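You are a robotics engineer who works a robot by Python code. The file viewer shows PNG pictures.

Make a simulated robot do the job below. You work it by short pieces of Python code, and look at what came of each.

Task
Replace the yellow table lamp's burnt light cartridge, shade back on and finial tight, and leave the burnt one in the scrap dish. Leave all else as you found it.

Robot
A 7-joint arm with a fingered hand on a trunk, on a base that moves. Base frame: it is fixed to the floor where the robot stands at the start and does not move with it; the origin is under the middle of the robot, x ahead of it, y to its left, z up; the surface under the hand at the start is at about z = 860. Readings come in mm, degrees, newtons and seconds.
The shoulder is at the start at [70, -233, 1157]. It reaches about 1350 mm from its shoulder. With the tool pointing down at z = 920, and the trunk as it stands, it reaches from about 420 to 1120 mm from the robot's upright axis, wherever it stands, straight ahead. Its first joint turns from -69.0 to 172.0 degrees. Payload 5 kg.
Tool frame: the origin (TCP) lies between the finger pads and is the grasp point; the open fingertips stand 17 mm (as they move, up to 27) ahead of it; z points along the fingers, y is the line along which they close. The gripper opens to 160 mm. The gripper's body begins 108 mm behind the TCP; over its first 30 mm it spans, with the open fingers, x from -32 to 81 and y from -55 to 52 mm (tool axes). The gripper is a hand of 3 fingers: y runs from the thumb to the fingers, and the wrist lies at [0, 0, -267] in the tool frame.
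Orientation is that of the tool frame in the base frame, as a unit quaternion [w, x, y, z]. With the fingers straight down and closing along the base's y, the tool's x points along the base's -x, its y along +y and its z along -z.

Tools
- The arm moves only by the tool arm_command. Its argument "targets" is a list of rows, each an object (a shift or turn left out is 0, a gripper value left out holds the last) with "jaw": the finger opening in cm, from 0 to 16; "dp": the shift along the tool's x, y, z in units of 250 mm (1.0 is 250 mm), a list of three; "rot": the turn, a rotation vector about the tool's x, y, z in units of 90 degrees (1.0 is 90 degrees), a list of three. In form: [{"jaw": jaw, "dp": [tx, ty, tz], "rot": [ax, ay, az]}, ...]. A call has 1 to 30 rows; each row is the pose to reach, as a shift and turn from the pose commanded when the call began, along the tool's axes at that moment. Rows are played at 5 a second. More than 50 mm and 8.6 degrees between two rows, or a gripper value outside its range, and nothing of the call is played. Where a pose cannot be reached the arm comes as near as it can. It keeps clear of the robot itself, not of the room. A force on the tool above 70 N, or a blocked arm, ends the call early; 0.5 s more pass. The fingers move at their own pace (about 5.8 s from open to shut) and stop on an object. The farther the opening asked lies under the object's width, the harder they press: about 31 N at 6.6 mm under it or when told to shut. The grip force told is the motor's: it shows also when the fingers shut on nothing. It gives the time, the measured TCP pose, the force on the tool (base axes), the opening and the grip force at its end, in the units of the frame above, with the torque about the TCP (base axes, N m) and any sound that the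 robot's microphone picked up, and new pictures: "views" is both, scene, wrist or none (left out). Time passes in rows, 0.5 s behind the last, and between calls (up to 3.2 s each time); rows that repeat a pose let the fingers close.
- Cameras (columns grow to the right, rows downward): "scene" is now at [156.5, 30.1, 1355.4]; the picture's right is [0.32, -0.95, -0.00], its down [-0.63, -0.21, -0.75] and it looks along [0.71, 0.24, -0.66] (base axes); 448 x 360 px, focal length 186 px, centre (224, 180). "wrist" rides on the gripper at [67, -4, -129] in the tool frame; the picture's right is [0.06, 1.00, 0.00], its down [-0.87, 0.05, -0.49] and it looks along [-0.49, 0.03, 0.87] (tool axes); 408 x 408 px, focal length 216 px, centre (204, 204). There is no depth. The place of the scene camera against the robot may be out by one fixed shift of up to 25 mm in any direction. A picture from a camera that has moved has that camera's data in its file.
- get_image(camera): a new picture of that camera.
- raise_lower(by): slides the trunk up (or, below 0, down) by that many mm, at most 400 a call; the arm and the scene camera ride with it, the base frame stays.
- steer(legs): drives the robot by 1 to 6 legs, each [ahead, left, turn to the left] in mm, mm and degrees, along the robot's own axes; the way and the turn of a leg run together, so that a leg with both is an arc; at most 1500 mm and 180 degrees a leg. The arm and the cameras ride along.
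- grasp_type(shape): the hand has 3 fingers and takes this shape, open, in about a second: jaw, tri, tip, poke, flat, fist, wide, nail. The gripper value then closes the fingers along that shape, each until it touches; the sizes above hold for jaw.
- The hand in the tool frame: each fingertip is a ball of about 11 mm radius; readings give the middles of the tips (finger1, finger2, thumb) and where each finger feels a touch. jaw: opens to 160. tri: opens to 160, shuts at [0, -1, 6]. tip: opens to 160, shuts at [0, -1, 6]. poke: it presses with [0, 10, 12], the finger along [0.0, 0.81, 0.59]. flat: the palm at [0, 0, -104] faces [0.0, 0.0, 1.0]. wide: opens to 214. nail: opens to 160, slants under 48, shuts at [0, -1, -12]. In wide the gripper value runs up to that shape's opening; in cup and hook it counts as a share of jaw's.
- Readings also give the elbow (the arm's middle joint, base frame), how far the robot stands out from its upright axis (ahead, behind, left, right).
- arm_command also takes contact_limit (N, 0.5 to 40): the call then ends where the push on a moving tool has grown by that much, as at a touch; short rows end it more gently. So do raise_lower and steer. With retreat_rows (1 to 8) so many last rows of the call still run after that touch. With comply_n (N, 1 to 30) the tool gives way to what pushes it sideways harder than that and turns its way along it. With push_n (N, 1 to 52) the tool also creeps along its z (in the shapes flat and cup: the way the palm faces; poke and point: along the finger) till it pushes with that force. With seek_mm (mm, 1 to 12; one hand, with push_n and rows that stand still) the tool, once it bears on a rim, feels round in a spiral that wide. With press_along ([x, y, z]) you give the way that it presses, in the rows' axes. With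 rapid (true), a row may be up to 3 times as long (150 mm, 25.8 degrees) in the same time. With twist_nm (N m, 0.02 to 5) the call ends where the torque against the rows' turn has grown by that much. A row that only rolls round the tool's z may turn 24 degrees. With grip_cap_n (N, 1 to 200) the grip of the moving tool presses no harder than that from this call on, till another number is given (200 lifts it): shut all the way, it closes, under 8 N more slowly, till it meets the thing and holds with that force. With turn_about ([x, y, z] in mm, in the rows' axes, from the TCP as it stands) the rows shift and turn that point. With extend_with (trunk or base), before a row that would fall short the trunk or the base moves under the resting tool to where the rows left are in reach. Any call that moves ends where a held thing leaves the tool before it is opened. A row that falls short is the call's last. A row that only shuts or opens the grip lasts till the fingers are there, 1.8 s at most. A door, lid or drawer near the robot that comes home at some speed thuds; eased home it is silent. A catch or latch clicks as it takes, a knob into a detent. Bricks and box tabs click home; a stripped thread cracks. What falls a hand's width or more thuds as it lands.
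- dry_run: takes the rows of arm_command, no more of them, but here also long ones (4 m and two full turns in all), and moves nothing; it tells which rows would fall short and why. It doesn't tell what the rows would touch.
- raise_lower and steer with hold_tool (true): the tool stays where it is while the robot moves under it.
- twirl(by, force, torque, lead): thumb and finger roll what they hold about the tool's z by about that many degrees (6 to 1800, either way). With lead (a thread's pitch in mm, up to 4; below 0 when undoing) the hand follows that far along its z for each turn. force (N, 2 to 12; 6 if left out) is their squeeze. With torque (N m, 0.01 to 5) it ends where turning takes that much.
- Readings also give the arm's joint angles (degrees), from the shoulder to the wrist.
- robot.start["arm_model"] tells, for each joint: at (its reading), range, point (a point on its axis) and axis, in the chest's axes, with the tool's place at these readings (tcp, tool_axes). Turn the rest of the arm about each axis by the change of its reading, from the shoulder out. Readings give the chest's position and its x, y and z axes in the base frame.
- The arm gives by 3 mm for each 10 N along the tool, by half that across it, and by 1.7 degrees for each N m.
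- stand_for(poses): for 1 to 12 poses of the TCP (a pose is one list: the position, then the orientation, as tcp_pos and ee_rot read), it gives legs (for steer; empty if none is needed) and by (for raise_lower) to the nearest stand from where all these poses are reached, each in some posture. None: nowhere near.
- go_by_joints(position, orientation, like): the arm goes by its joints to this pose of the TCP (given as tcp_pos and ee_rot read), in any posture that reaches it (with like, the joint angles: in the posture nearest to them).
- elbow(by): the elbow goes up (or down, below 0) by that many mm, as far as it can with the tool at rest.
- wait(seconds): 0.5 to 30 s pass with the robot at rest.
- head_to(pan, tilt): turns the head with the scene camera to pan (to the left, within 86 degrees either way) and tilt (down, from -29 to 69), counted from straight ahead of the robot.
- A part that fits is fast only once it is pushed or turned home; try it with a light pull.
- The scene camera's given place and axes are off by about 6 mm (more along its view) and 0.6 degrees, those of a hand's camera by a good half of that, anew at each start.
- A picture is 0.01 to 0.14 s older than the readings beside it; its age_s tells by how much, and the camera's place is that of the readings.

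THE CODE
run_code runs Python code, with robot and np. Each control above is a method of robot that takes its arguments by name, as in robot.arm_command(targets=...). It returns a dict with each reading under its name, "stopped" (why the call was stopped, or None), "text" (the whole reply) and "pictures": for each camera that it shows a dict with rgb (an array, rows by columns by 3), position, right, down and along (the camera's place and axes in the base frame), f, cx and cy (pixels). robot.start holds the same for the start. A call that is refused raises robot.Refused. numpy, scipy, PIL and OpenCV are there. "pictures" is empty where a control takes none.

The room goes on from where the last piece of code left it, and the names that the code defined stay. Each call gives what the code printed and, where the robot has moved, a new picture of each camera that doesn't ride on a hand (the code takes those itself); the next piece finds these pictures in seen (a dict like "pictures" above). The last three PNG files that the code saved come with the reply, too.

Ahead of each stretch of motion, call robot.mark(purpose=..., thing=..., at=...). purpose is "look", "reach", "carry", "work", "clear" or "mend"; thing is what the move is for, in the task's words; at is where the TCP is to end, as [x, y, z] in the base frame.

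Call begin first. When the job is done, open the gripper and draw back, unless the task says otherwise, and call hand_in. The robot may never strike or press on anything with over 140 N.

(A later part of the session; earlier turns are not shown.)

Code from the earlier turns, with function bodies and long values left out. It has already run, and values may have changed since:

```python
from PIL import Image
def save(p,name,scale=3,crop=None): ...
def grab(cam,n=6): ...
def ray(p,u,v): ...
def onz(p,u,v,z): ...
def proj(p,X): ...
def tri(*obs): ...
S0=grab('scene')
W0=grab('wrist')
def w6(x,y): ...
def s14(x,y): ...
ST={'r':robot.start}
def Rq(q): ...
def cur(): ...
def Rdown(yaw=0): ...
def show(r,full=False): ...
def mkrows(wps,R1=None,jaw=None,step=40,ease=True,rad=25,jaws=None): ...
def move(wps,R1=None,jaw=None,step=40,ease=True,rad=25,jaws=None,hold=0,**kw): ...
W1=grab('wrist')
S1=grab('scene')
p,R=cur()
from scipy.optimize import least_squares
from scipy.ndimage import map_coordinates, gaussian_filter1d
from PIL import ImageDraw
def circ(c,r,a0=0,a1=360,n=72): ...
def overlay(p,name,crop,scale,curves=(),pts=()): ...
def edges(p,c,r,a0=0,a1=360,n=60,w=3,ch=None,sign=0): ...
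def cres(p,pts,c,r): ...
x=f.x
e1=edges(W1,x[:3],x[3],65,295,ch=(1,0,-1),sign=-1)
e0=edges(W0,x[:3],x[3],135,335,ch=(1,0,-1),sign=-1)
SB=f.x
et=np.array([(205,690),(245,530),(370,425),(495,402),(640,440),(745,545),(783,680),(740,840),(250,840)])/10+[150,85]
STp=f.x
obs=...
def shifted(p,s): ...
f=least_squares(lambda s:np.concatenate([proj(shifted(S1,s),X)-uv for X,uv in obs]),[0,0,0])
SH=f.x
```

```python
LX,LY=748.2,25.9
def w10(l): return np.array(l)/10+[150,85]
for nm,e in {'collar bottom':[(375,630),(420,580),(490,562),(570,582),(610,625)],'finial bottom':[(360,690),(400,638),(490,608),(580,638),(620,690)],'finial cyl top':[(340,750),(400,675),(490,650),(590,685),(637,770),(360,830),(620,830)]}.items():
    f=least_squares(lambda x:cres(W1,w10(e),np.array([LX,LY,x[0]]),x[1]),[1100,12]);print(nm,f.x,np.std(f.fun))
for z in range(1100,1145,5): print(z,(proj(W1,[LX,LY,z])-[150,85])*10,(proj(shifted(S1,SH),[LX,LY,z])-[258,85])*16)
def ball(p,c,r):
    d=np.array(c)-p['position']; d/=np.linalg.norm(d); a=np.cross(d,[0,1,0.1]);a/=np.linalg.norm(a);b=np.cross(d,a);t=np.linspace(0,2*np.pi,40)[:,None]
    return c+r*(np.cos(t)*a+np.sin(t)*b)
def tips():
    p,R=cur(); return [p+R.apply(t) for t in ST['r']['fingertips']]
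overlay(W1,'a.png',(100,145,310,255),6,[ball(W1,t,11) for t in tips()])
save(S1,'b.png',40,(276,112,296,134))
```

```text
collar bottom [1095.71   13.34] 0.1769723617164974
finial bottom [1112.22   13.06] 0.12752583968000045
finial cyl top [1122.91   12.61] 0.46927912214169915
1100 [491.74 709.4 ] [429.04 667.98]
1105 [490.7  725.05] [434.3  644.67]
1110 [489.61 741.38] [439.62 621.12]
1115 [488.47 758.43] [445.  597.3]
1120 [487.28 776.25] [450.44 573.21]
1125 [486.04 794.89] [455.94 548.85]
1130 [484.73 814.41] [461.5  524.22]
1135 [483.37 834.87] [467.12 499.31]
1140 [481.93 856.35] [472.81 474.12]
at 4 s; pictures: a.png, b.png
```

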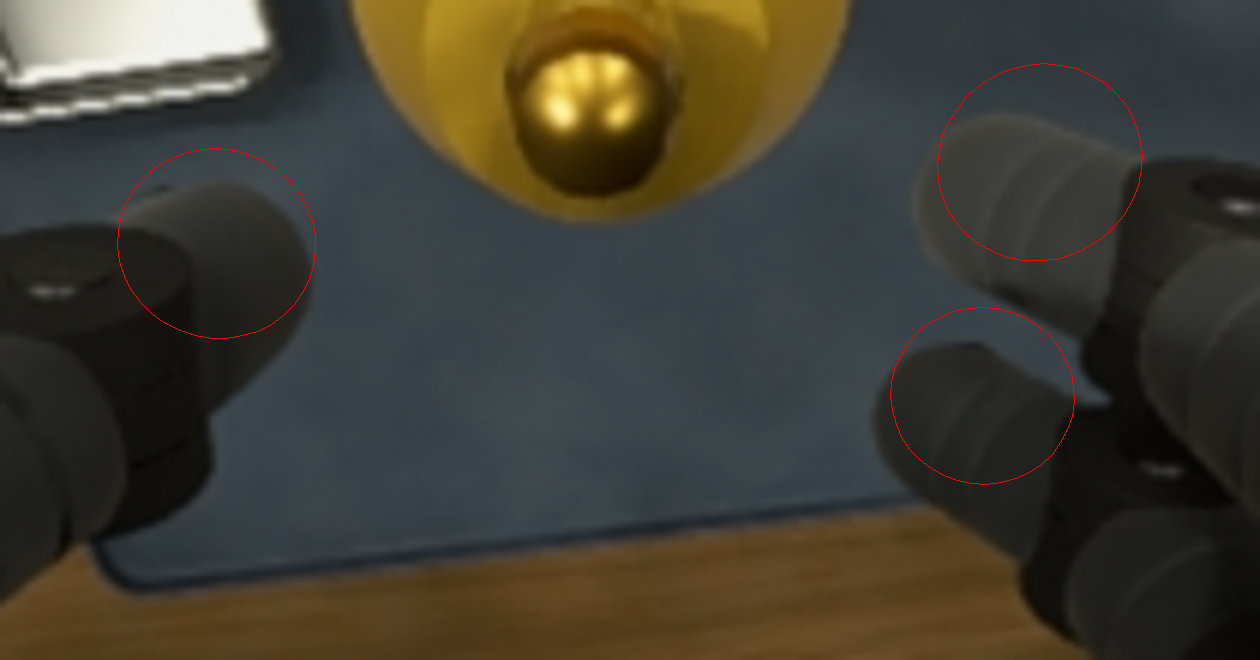

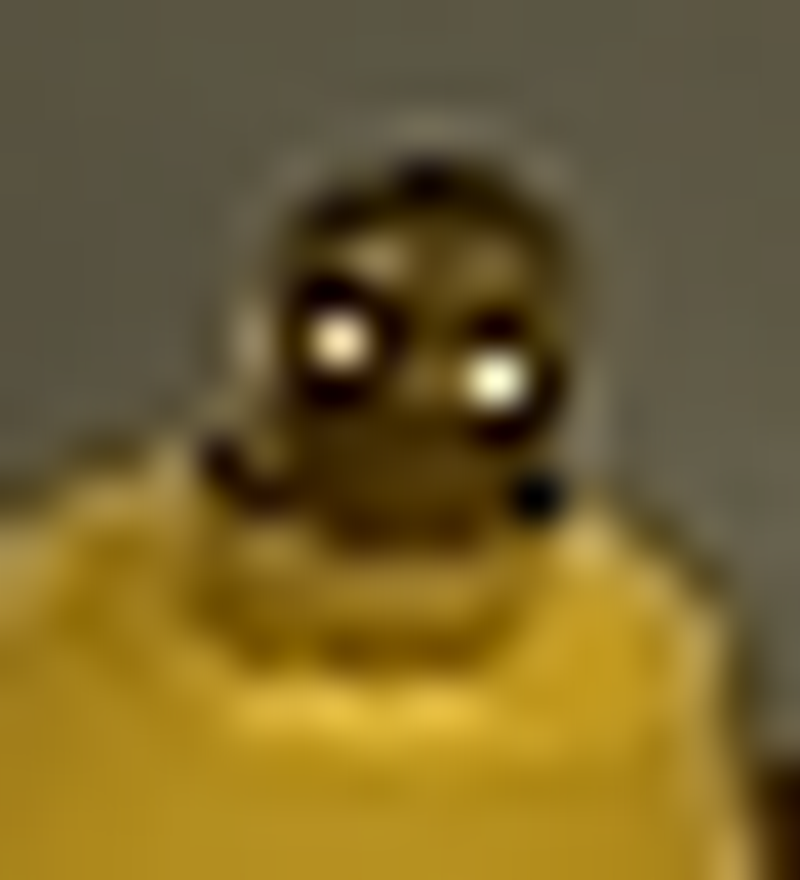

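```python
r=move([[745.7,26.5,1150],[745.5,26.2,1120]],Rdown(0),jaw=42,step=12,contact_limit=5)
W2=grab('wrist');S2=grab('scene')
overlay(W2,'a.png',(120,115,290,260),7,[ball(W2,t,11) for t in tips()]+[circ(SB[:3],SB[3]),circ([SB[0],*STp[:2]],STp[2])]); save(S2,'b.png',14,(255,85,325,155))
```

```text
clock: 7.0 | tcp_pos: [744.3, 25.6, 1121.7] | ee_rot: [-0.001, 0.0, 1.0, 0.0] | wrist_force: [-0.4, 0.4, 0.0] | wrist_torque: [0.02, 0.04, -0.04] | finger_gap: 41.0 | grasp_force: 0.0 | shape: tip | fingertips: [[15.4, 32.4, 6.8], [-15.3, 32.6, 6.5], [0.0, -33.5, 4.1]] | joint angles: [138.0, 11.6, -121.9, 95.2, -65.8, 44.5, 79.9] | joints allow a turn about the tool's z of: [90.0, -270.0]
at 7 s; pictures: scene, a.png, b.png
```

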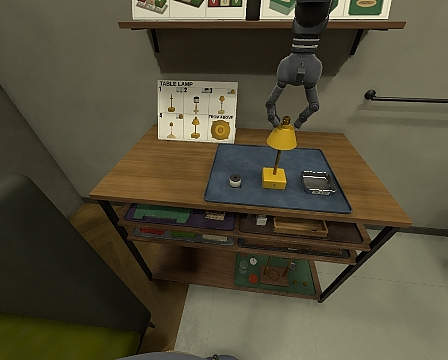

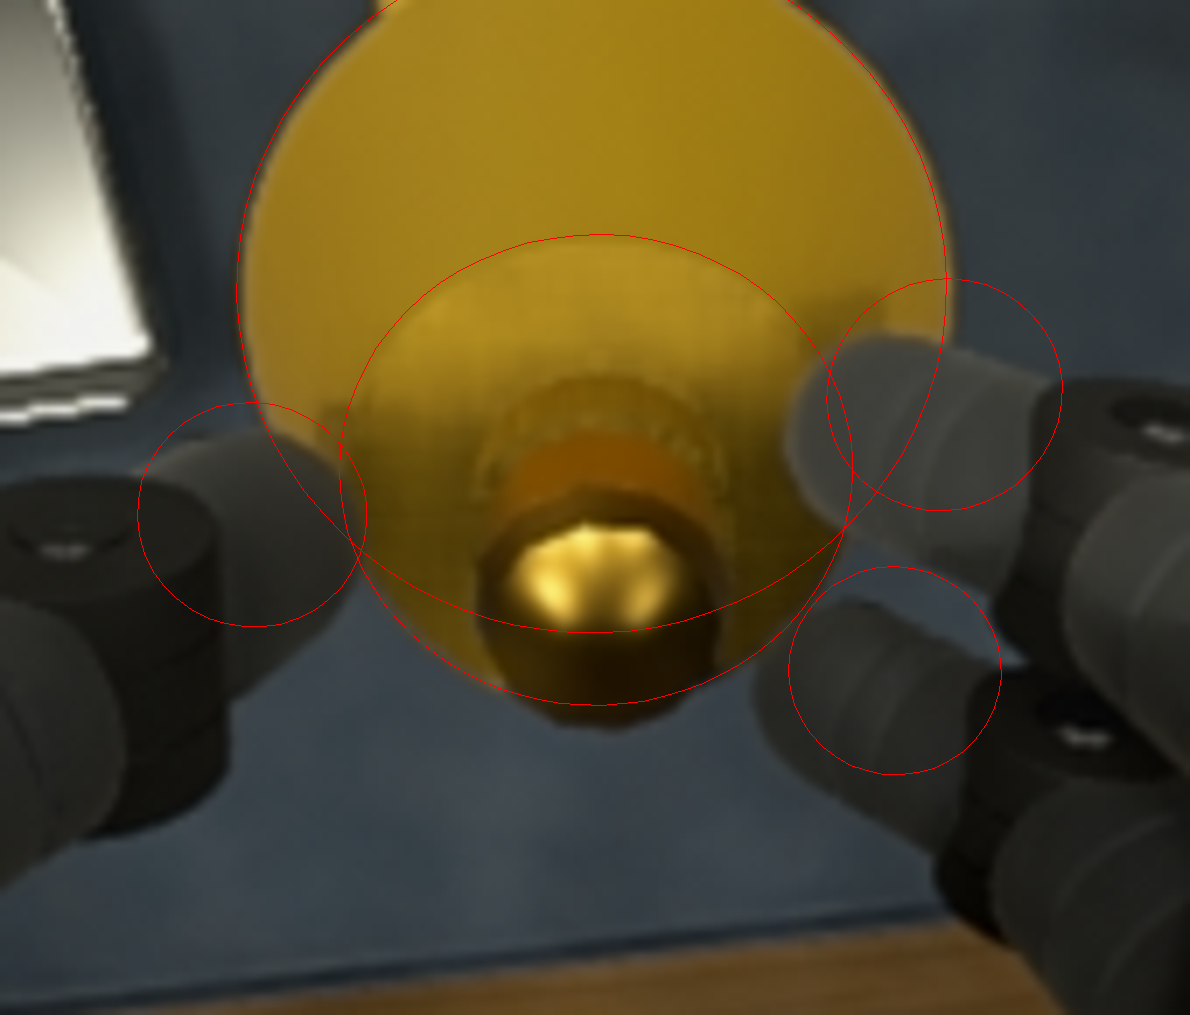

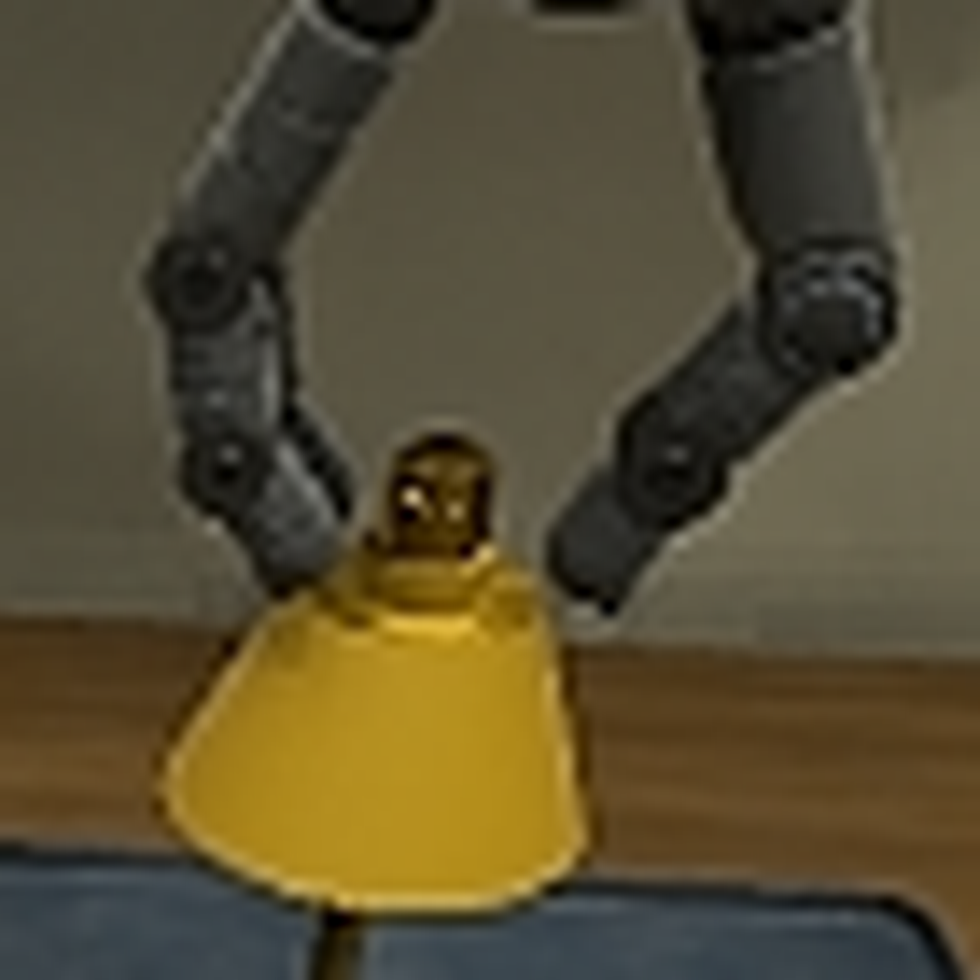

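```python
def gam(p,g=0.6): q=dict(p); q['rgb']=255*(np.asarray(p['rgb'],float)/255)**g; return q
W2=grab('wrist',12);S2=grab('scene',12)
save(gam(W2),'a.png',16,(176,160,238,224))
save(gam(S2,.8),'b.png',20,(156,82,210,144))
save(gam(W2,.8),'c.png',2.5)
```

```text
at 7 s; pictures: a.png, b.png, c.png
```

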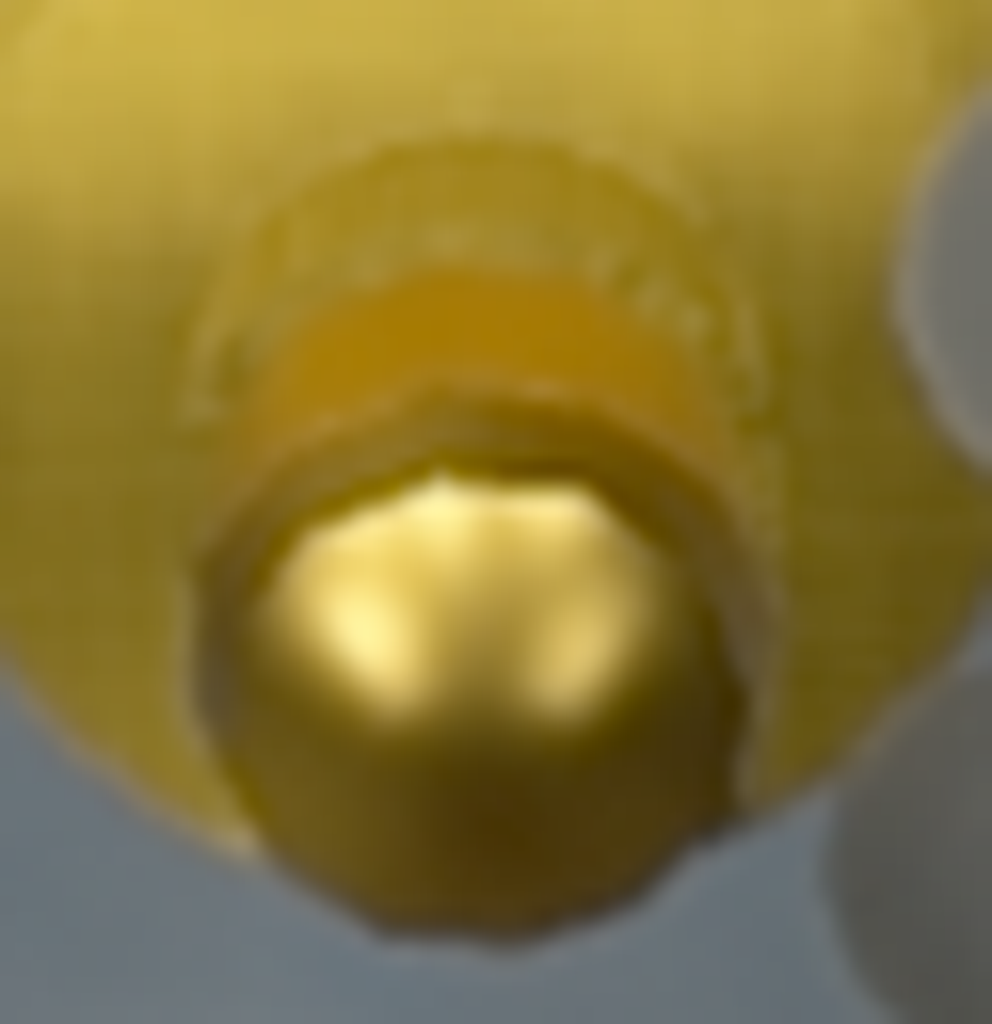

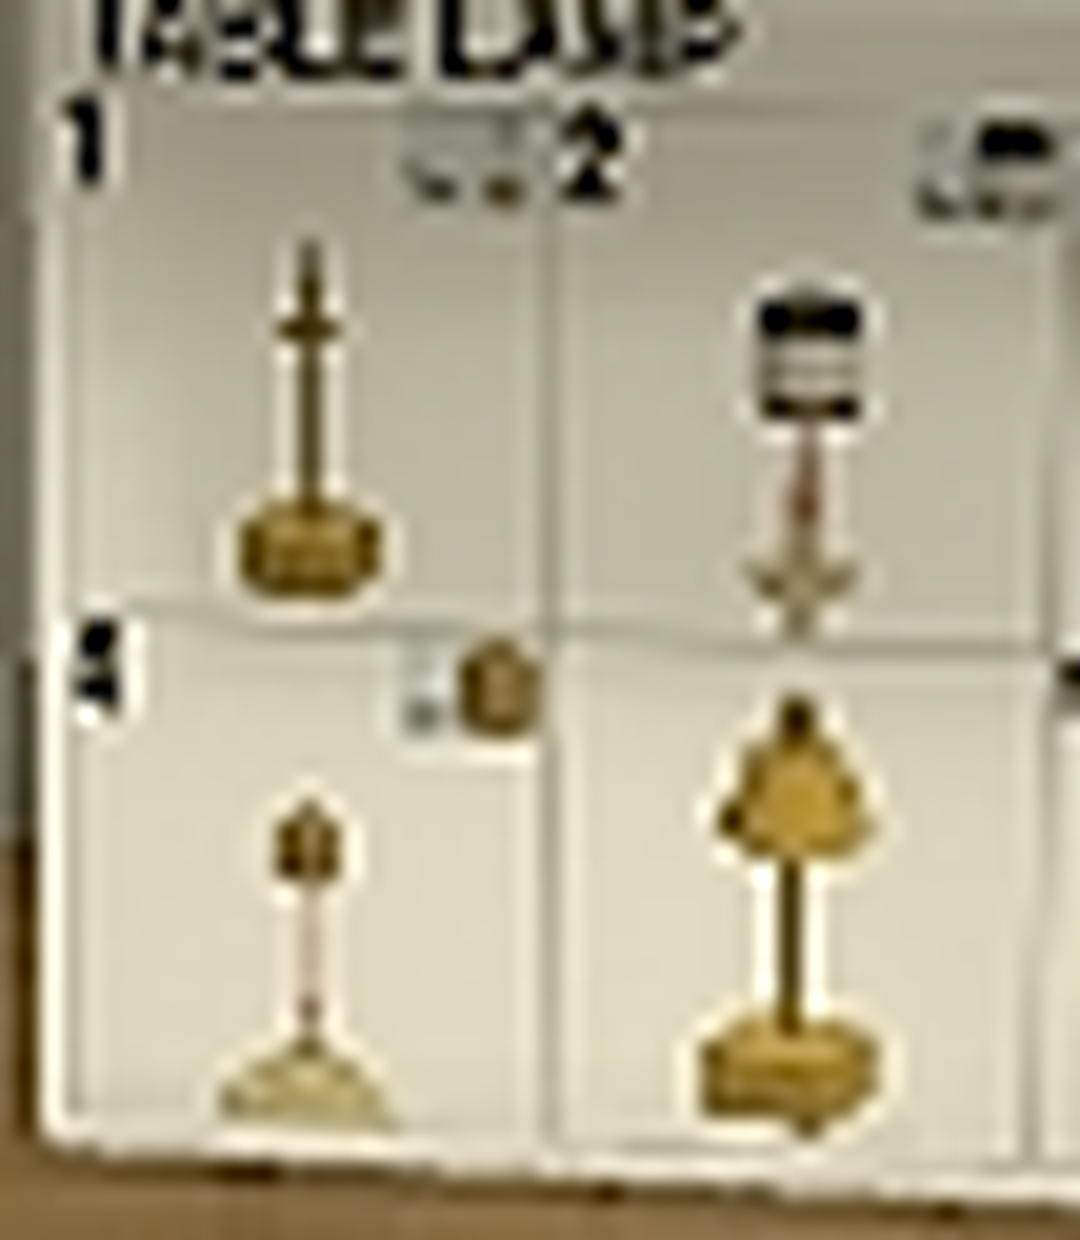

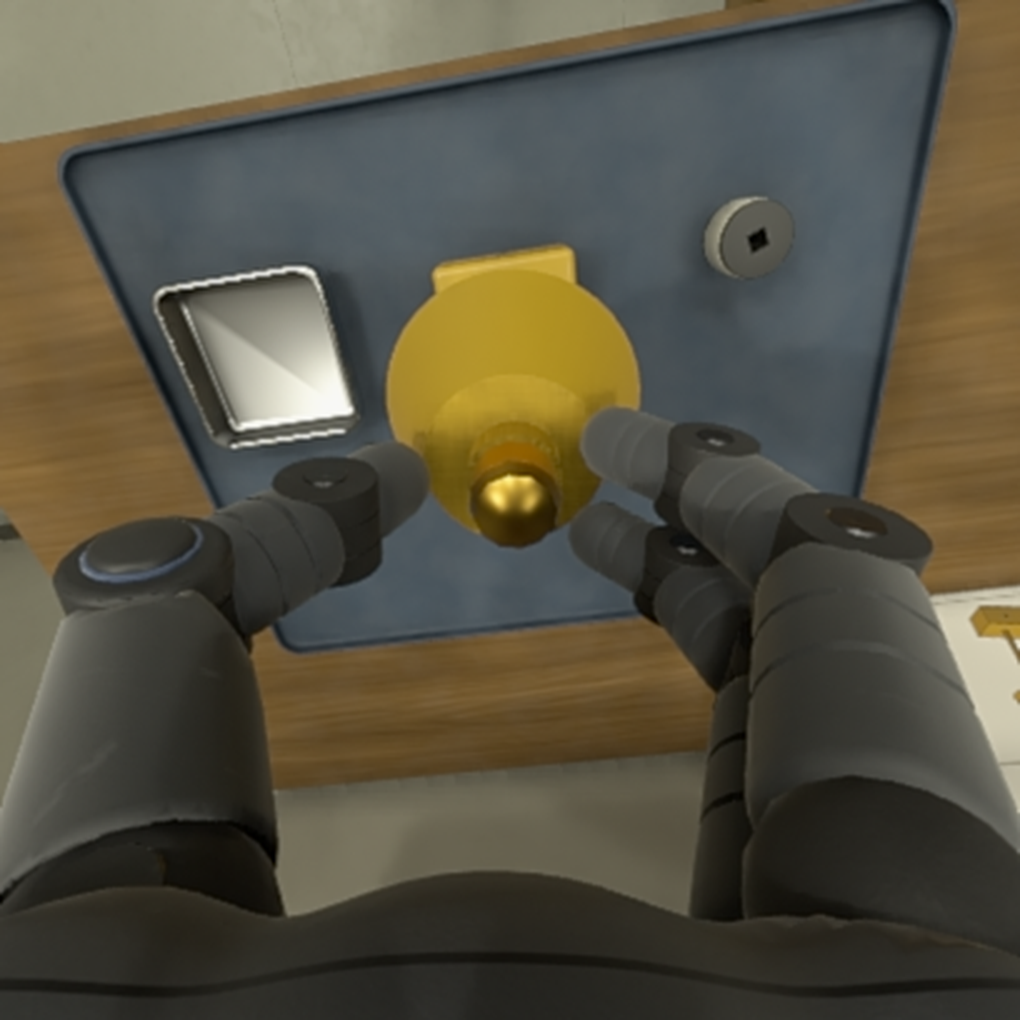

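```python
def w16(l): return np.array(l)/16+[176,160]
for nm,e in {'collar bottom':[(183,420),(215,290),(300,190),(475,135),(640,180),(735,290),(770,420)],'finial bottom':[(240,420),(320,315),(480,268),(620,300),(720,420)],'finial cyl top':[(190,650),(215,520),(300,440),(470,385),(640,420),(740,520),(778,650)]}.items():
    f=least_squares(lambda x:cres(W2,w16(e),np.array([LX,x[2],x[0]]),x[1]),[1100,12,26]);print(nm,f.x,np.std(f.fun))
for z in (1102,1104,1106,1108): print(z,(proj(W2,[LX-13.8,26.5,z])-[176,160])*16)
```

```text
collar bottom [1100.11   14.05   26.48] 0.12662145889605717
finial bottom [1109.69   11.62   26.59] 0.08129381854702433
finial cyl top [1124.03   12.42   26.53] 0.1282544245136687
1102 [495.96 156.8 ]
1104 [496.54 172.49]
1106 [497.13 188.54]
1108 [497.74 204.96]
at 7 s; pictures: none, as the robot has not moved
```

```python
r=move([[745.6,26.2,1122.3]],Rdown(0),jaw=0,grip_cap_n=6,hold=2)
W3=grab('wrist',3)
overlay(W3,'a.png',(120,115,290,260),7,[ball(W3,t,11) for t in tips()])
```

```text
clock: 8.1 | tcp_pos: [745.0, 25.4, 1122.6] | ee_rot: [-0.001, 0.001, 1.0, 0.0] | wrist_force: [0.0, -0.8, 0.7] | mean force: [-0.06, 0.33, 0.06] | wrist_torque: [-0.01, 0.04, -0.01] | finger_gap: 15.8 | grasp_force: 0.1 | shape: tip | fingertips: [[15.2, 21.9, 6.5], [-15.9, 18.7, 6.8], [0.2, -22.0, 4.4]] | touch: [[10.3, 12.1, 9.2], -, [-0.2, -11.0, 9.5]] | joint angles: [138.0, 11.5, -122.0, 94.9, -65.9, 44.6, 79.7] | joints allow a turn about the tool's z of: [90.0, -270.0]
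at 8 s; pictures: scene, a.png
```

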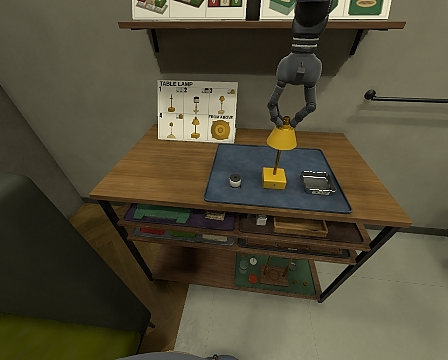

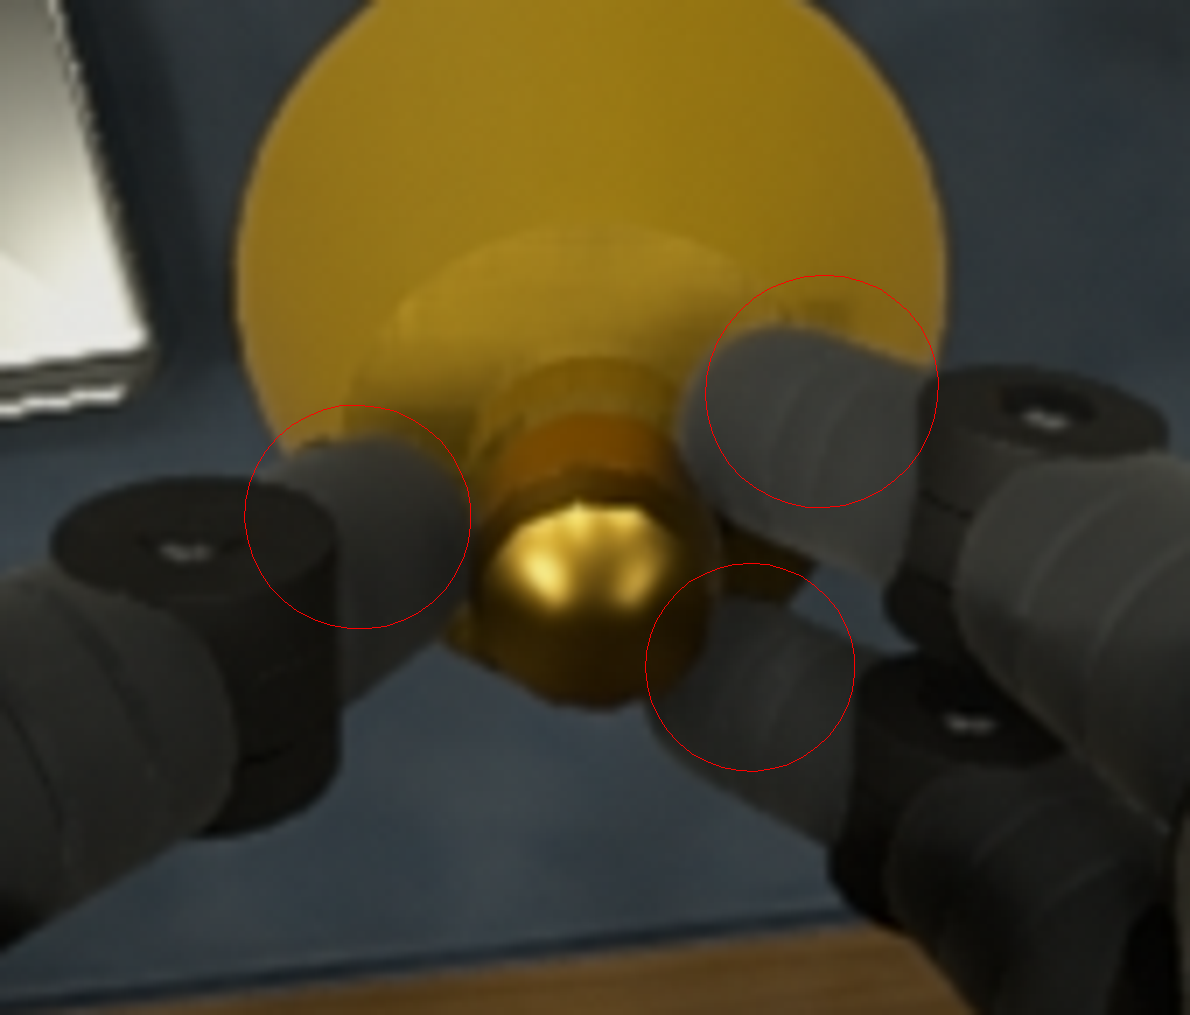

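```python
r=robot.get_image(camera='wrist'); print(r['text'], r.keys())
show(robot.wait(seconds=0.5))
```

```text
taken dict_keys(['stopped', 'text', 'taken', 'pictures'])
clock: 8.6 | tcp_pos: [745.2, 25.9, 1122.5] | ee_rot: [-0.001, 0.0, 1.0, 0.0] | wrist_force: [-0.1, 1.0, 0.4] | mean force: [0.15, 0.47, 0.18] | wrist_torque: [0.0, 0.0, 0.02] | finger_gap: 15.7 | grasp_force: 4.4 | shape: tip | fingertips: [[15.2, 21.9, 6.5], [-15.2, 15.7, 7.3], [0.2, -22.0, 4.4]] | touch: [[10.3, 13.0, 9.0], [-7.8, 9.7, 8.6], [-0.6, -11.3, 8.8]] | joint angles: [138.0, 11.4, -122.0, 94.9, -65.9, 44.6, 79.7]
at 9 s; pictures: scene
```

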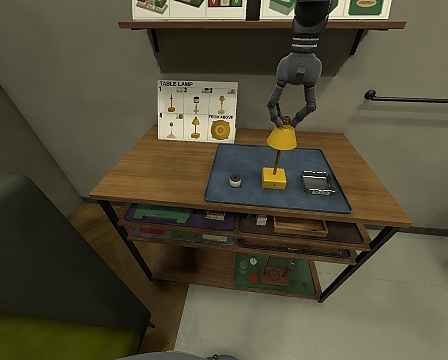

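```python
def tipsof(r): 
    p=np.array(r['tcp_pos']);R=Rq(r['ee_rot']); return [p+R.apply(t) for t in r['fingertips']]
def wcor(p,o): return shifted(p,o[0]*np.array(p['right'])+o[1]*np.array(p['down'])+o[2]*np.array(p['along']))
WO=[1.2,-3.8,-6]
overlay(W0,'a.png',(20,140,390,260),4,[ball(W0,t,11) for t in tipsof(robot.start)])
overlay(wcor(W0,WO),'b.png',(20,140,390,260),4,[ball(W0,t,11) for t in tipsof(robot.start)])
a=Image.open('a.png');b=Image.open('b.png');c=Image.new('RGB',(a.width,2*a.height));c.paste(a,(0,0));c.paste(b,(0,a.height));c.save('a.png')
W3=grab('wrist');S3=grab('scene');R3=ST['r']
p,R=cur()
overlay(wcor(gam(W3),WO),'b.png',(140,140,270,240),9,[ball(W3,t,10) for t in tips()],[proj(wcor(W3,WO),p+R.apply(t)) for t in R3['touch']])
overlay(shifted(S3,SH),'c.png',(265,100,310,140),24,[ball(S3,t,10) for t in tips()]+[circ([741.9,27.4,z],13) for z in (1113,)])
```

```text
at 9 s; pictures: a.png, b.png, c.png
```

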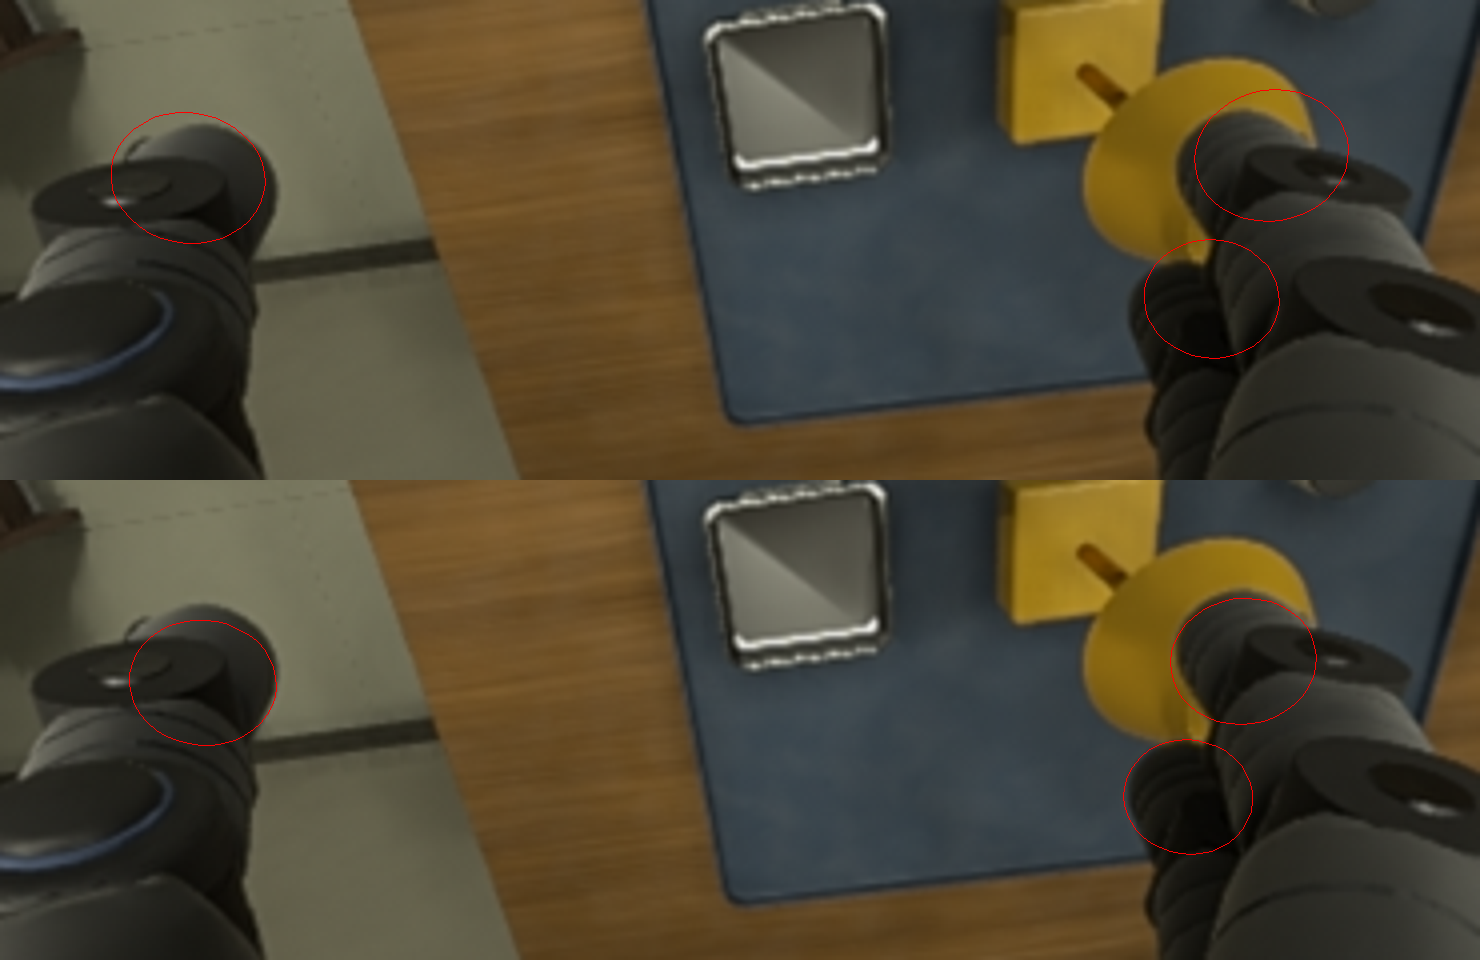

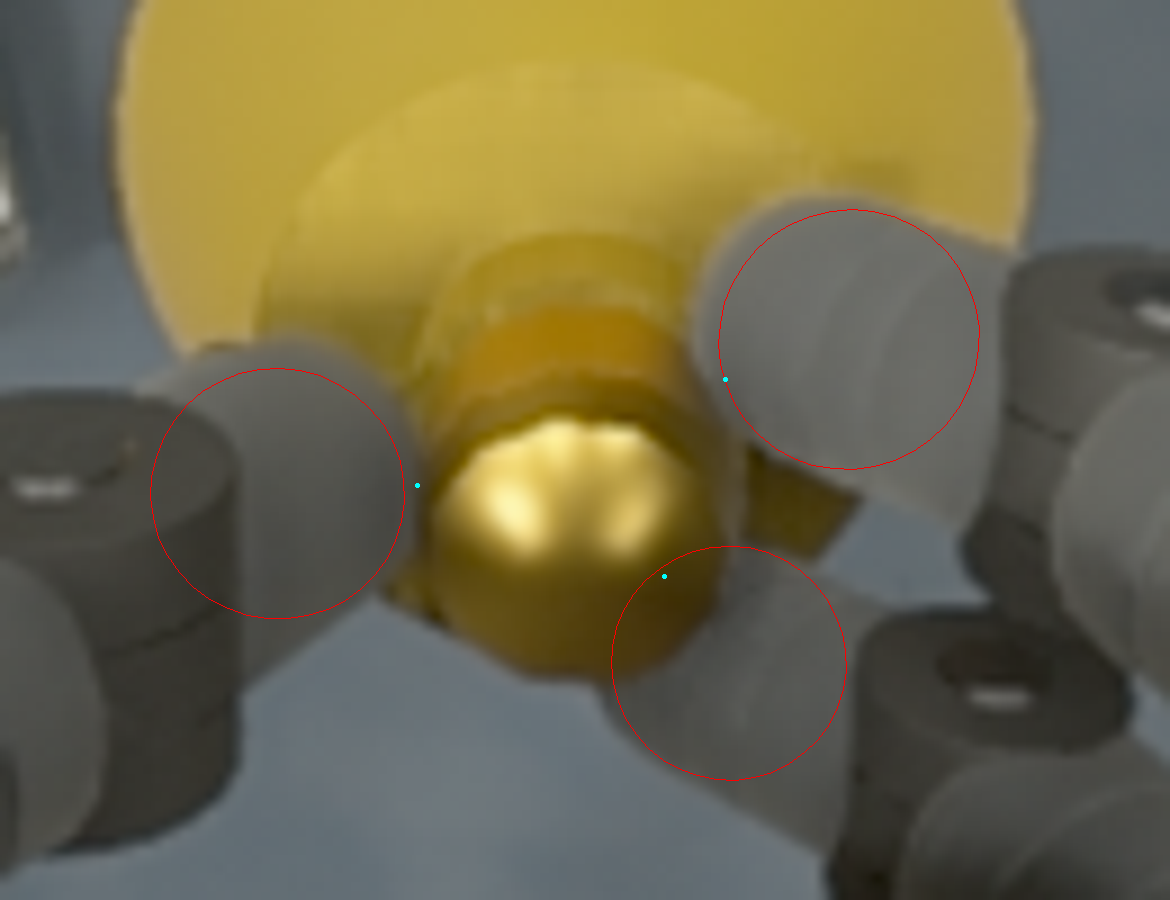

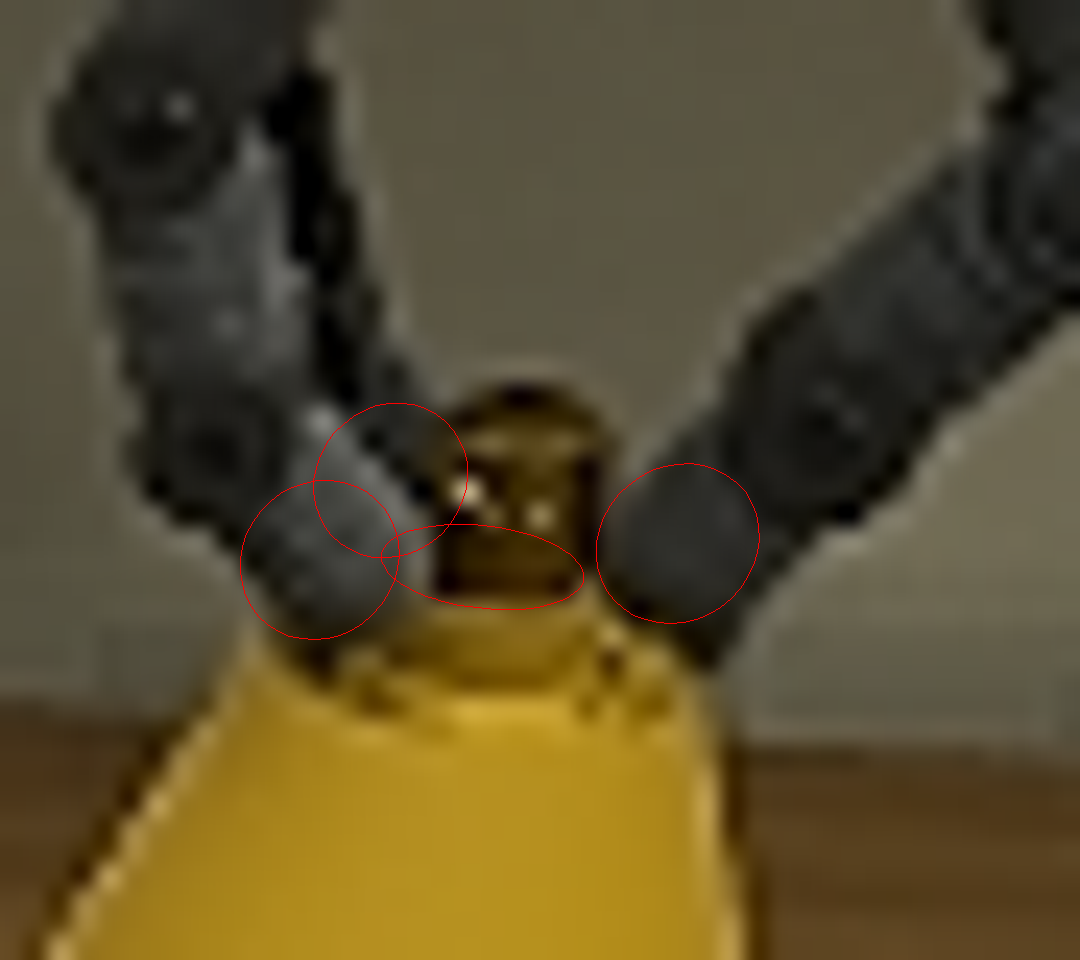

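```python
robot.mark(purpose='mend',thing='finial',at=[742,26,1127.5])
r=move([[742.0,26.1,1127.7]],Rdown(0),jaw=27,step=3,grip_cap_n=200)
robot.mark(purpose='work',thing='finial',at=[742,26,1133])
r=robot.twirl(by=-180,lead=-1.5,force=8); show(r)
W4=grab('wrist',3);S4=grab('scene',3)
save(gam(W4,.8),'a.png',6,(130,80,290,240)); save(S4,'b.png',10,(245,95,325,200))
```

```text
clock: 9.7 | tcp_pos: [742.2, 25.8, 1128.4] | ee_rot: [0.005, 0.001, 1.0, -0.002] | wrist_force: [-0.1, 0.3, 0.2] | wrist_torque: [-0.02, 0.0, -0.03] | finger_gap: 26.5 | grasp_force: 0.0 | shape: tip | fingertips: [[15.4, 25.2, 7.1], [-14.3, 23.9, 6.8], [-0.4, -25.3, 5.4]] | joint angles: [138.5, 11.5, -121.7, 95.3, -66.1, 44.3, 80.0] | joints allow a turn about the tool's z of: [90.0, -270.0]
clock: 18.9 | tcp_pos: [740.9, 30.8, 1127.9] | ee_rot: [-0.001, 1.0, 0.001, 0.006] | wrist_force: [-0.4, -0.2, -0.1] | mean force: [-1.12, 0.52, -0.07] | wrist_torque: [0.01, -0.02, -0.02] | finger_gap: 20.8 | grasp_force: 0.0 | shape: tip | fingertips: [[15.6, 20.9, 6.3], [-15.8, 20.4, 6.5], [0.5, -23.1, 4.5]] | joint angles: [151.1, 2.1, -143.0, 98.8, -32.8, 53.1, -85.0] | fingers rolled: -180.0 | strokes: 2
at 19 s; pictures: scene, a.png, b.png
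```

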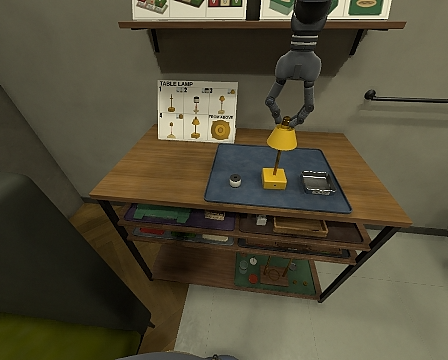

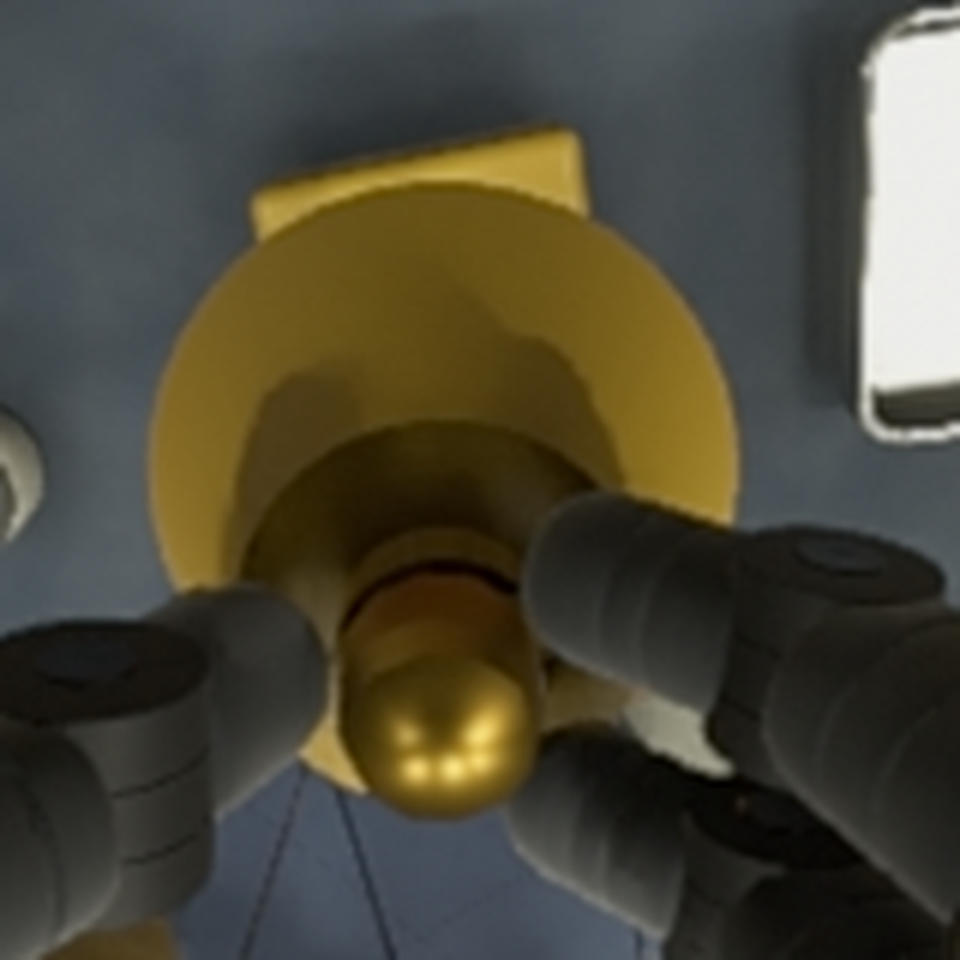

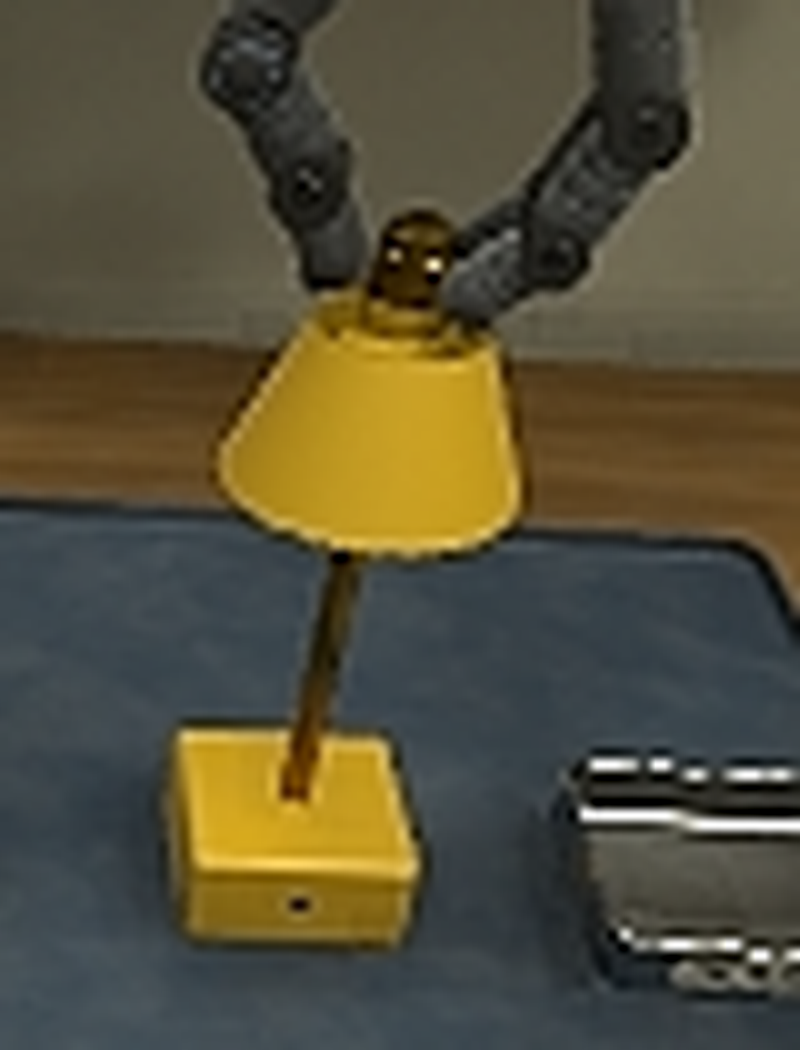

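```python
W4=grab('wrist',8);S4=grab('scene',8);R4=ST['r']
WO=[1.2,-3.0,-5.5]
save(gam(W4,.8),'a.png',2.5); save(gam(W4,.6),'b.png',16,(172,158,234,222))
def c6(x,y): return (130+x/6,80+y/6)
a=onz(wcor(W4,WO),*c6(251,190),901);b=onz(wcor(W4,WO),*c6(580,124),901);print(a,b,np.degrees(np.arctan2(*(b-a)[[1,0]])))
a=onz(wcor(W1,WO),150+23.0,85+13.5,901);b=onz(wcor(W1,WO),150+72.5,85+5.5,901);print(a,b,np.degrees(np.arctan2(*(b-a)[[1,0]])))
for P,a0,a1 in ((W2,70,290),(W3,70,290),(W4,-100,100)):
    P=wcor(P,WO); e=edges(P,[742.5,27,1046.5],50.3,a0,a1,w=4,ch=(1,0,-1),sign=-1); e=np.r_[e[3:17],e[-17:-3]]
    f=least_squares(lambda x:cres(P,e,np.array([x[0],x[1],1046.5]),x[2]),[742,27,50],loss='soft_l1',f_scale=.2);print(f.x,np.median(abs(f.fun)))
print(robot.dry_run(targets=[{'dp':[0,0,-.1]}])['text'])
```

```text
[774.42  80.34 901.  ] [795.25  -1.91 901.  ] -75.7899261157904
[707.8  -23.58 901.  ] [690.59  59.17 901.  ] 101.74860172346791
[743.44  27.44  50.46] 0.07443284282738816
[742.2   27.31  50.37] 0.06840806721741188
[743.48  29.11  49.86] 0.05402413239664838
every row is in reach
fingertips at the last pose, as now bent (base frame): [[756.0, 9.0, 1148.0], [726.0, 9.0, 1147.0], [741.0, 53.0, 1149.0]]
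at 19 s; pictures: scene, a.png, b.png
```

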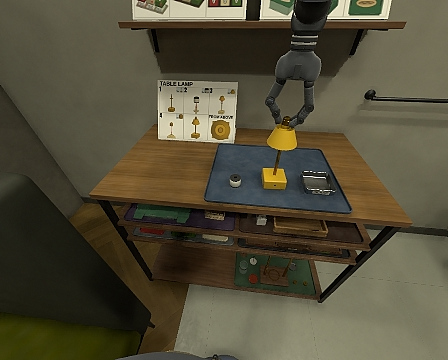

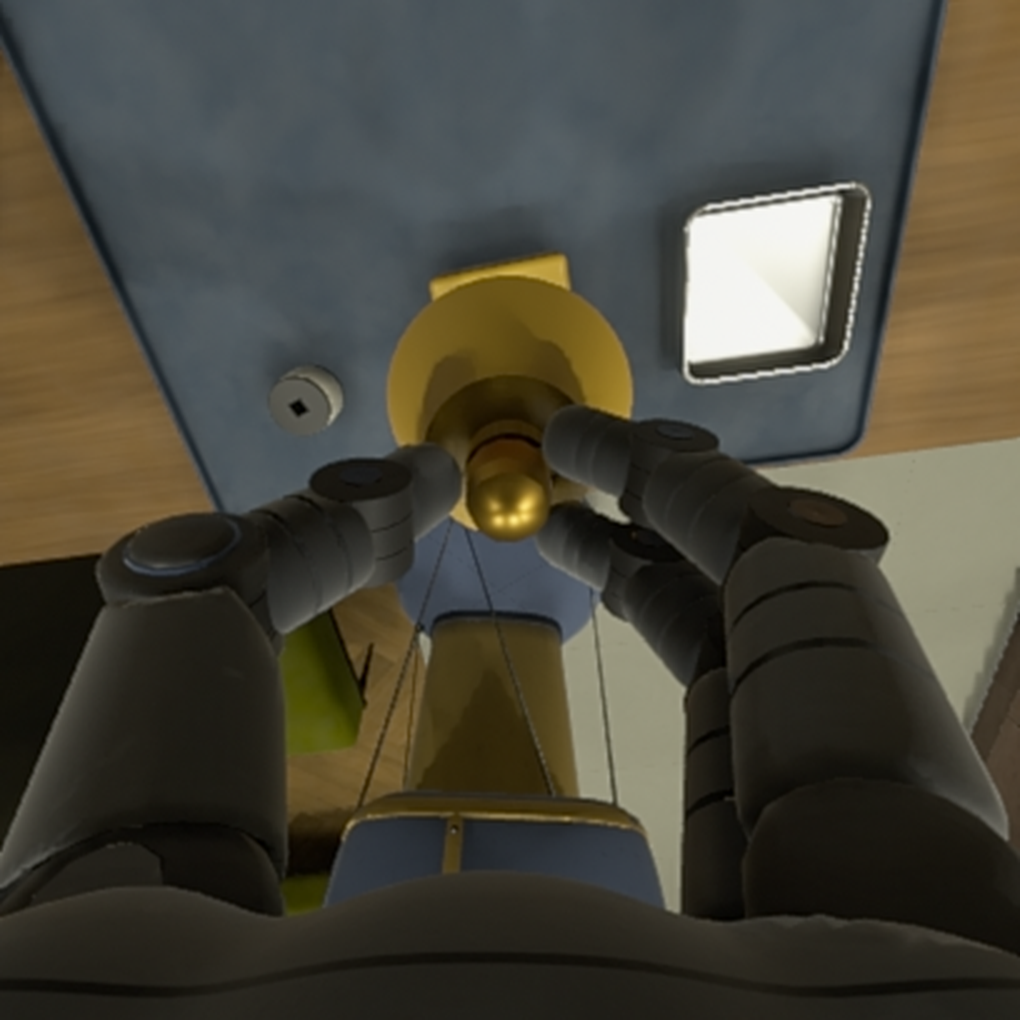

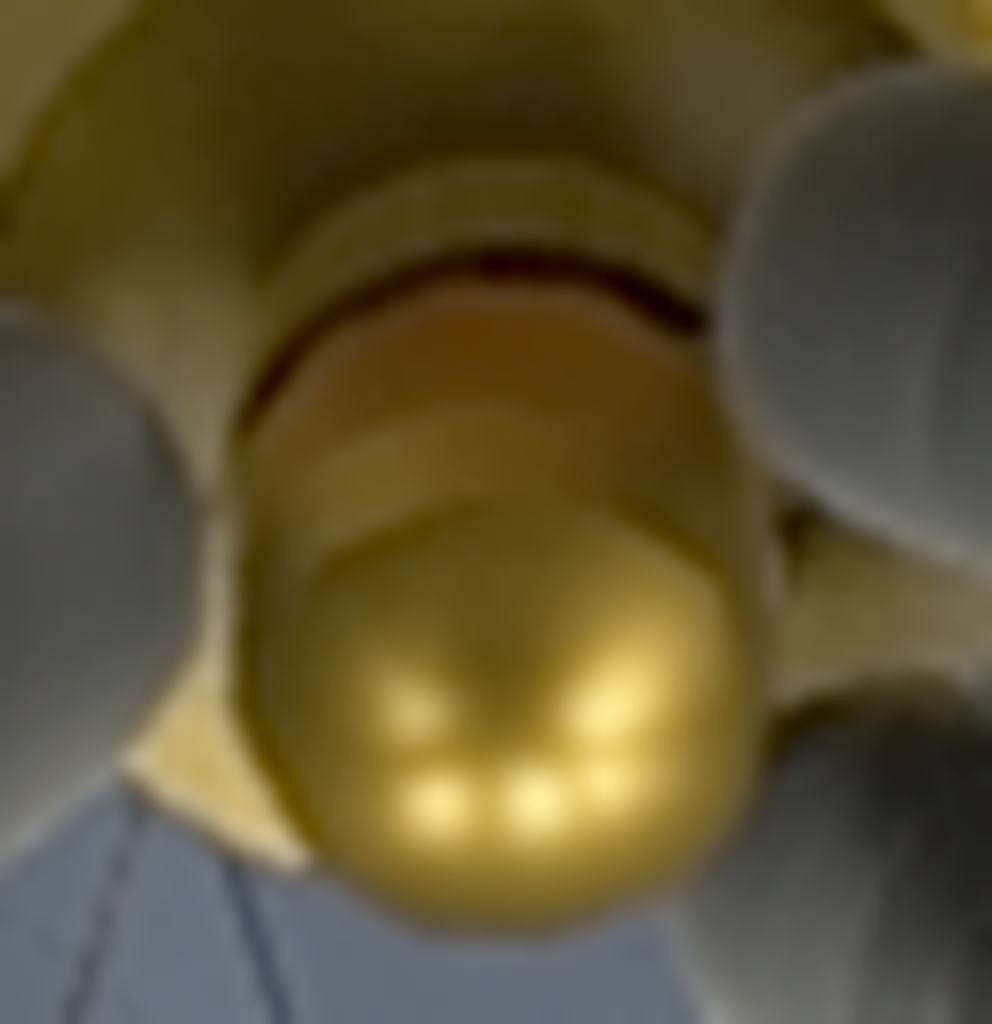

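```python
r=robot.twirl(by=-720,lead=-1.5,force=6); show(r)
W5=grab('wrist',4);S5=grab('scene',4);R5=r
save(gam(W5,.8),'a.png',6,(130,80,290,240)); save(S5,'b.png',10,(245,95,325,200))
```

```text
clock: 68.0 | tcp_pos: [739.8, 30.2, 1132.6] | ee_rot: [-0.005, 1.0, 0.005, 0.006] | wrist_force: [0.2, 0.3, -0.1] | mean force: [0.57, -0.94, -0.65] | wrist_torque: [0.01, -0.03, 0.01] | finger_gap: 16.7 | grasp_force: 0.1 | shape: tip | fingertips: [[14.9, 18.8, 6.2], [-15.1, 16.4, 7.0], [-0.7, -22.7, 5.3]] | touch: [[7.8, 12.7, 5.8], -, [-0.2, -11.1, 2.9]] | joint angles: [135.3, 13.3, -115.9, 94.8, -72.2, 41.7, -102.4] | fingers rolled: -720.0 | strokes: 5
at 68 s; pictures: scene, a.png, b.png
```

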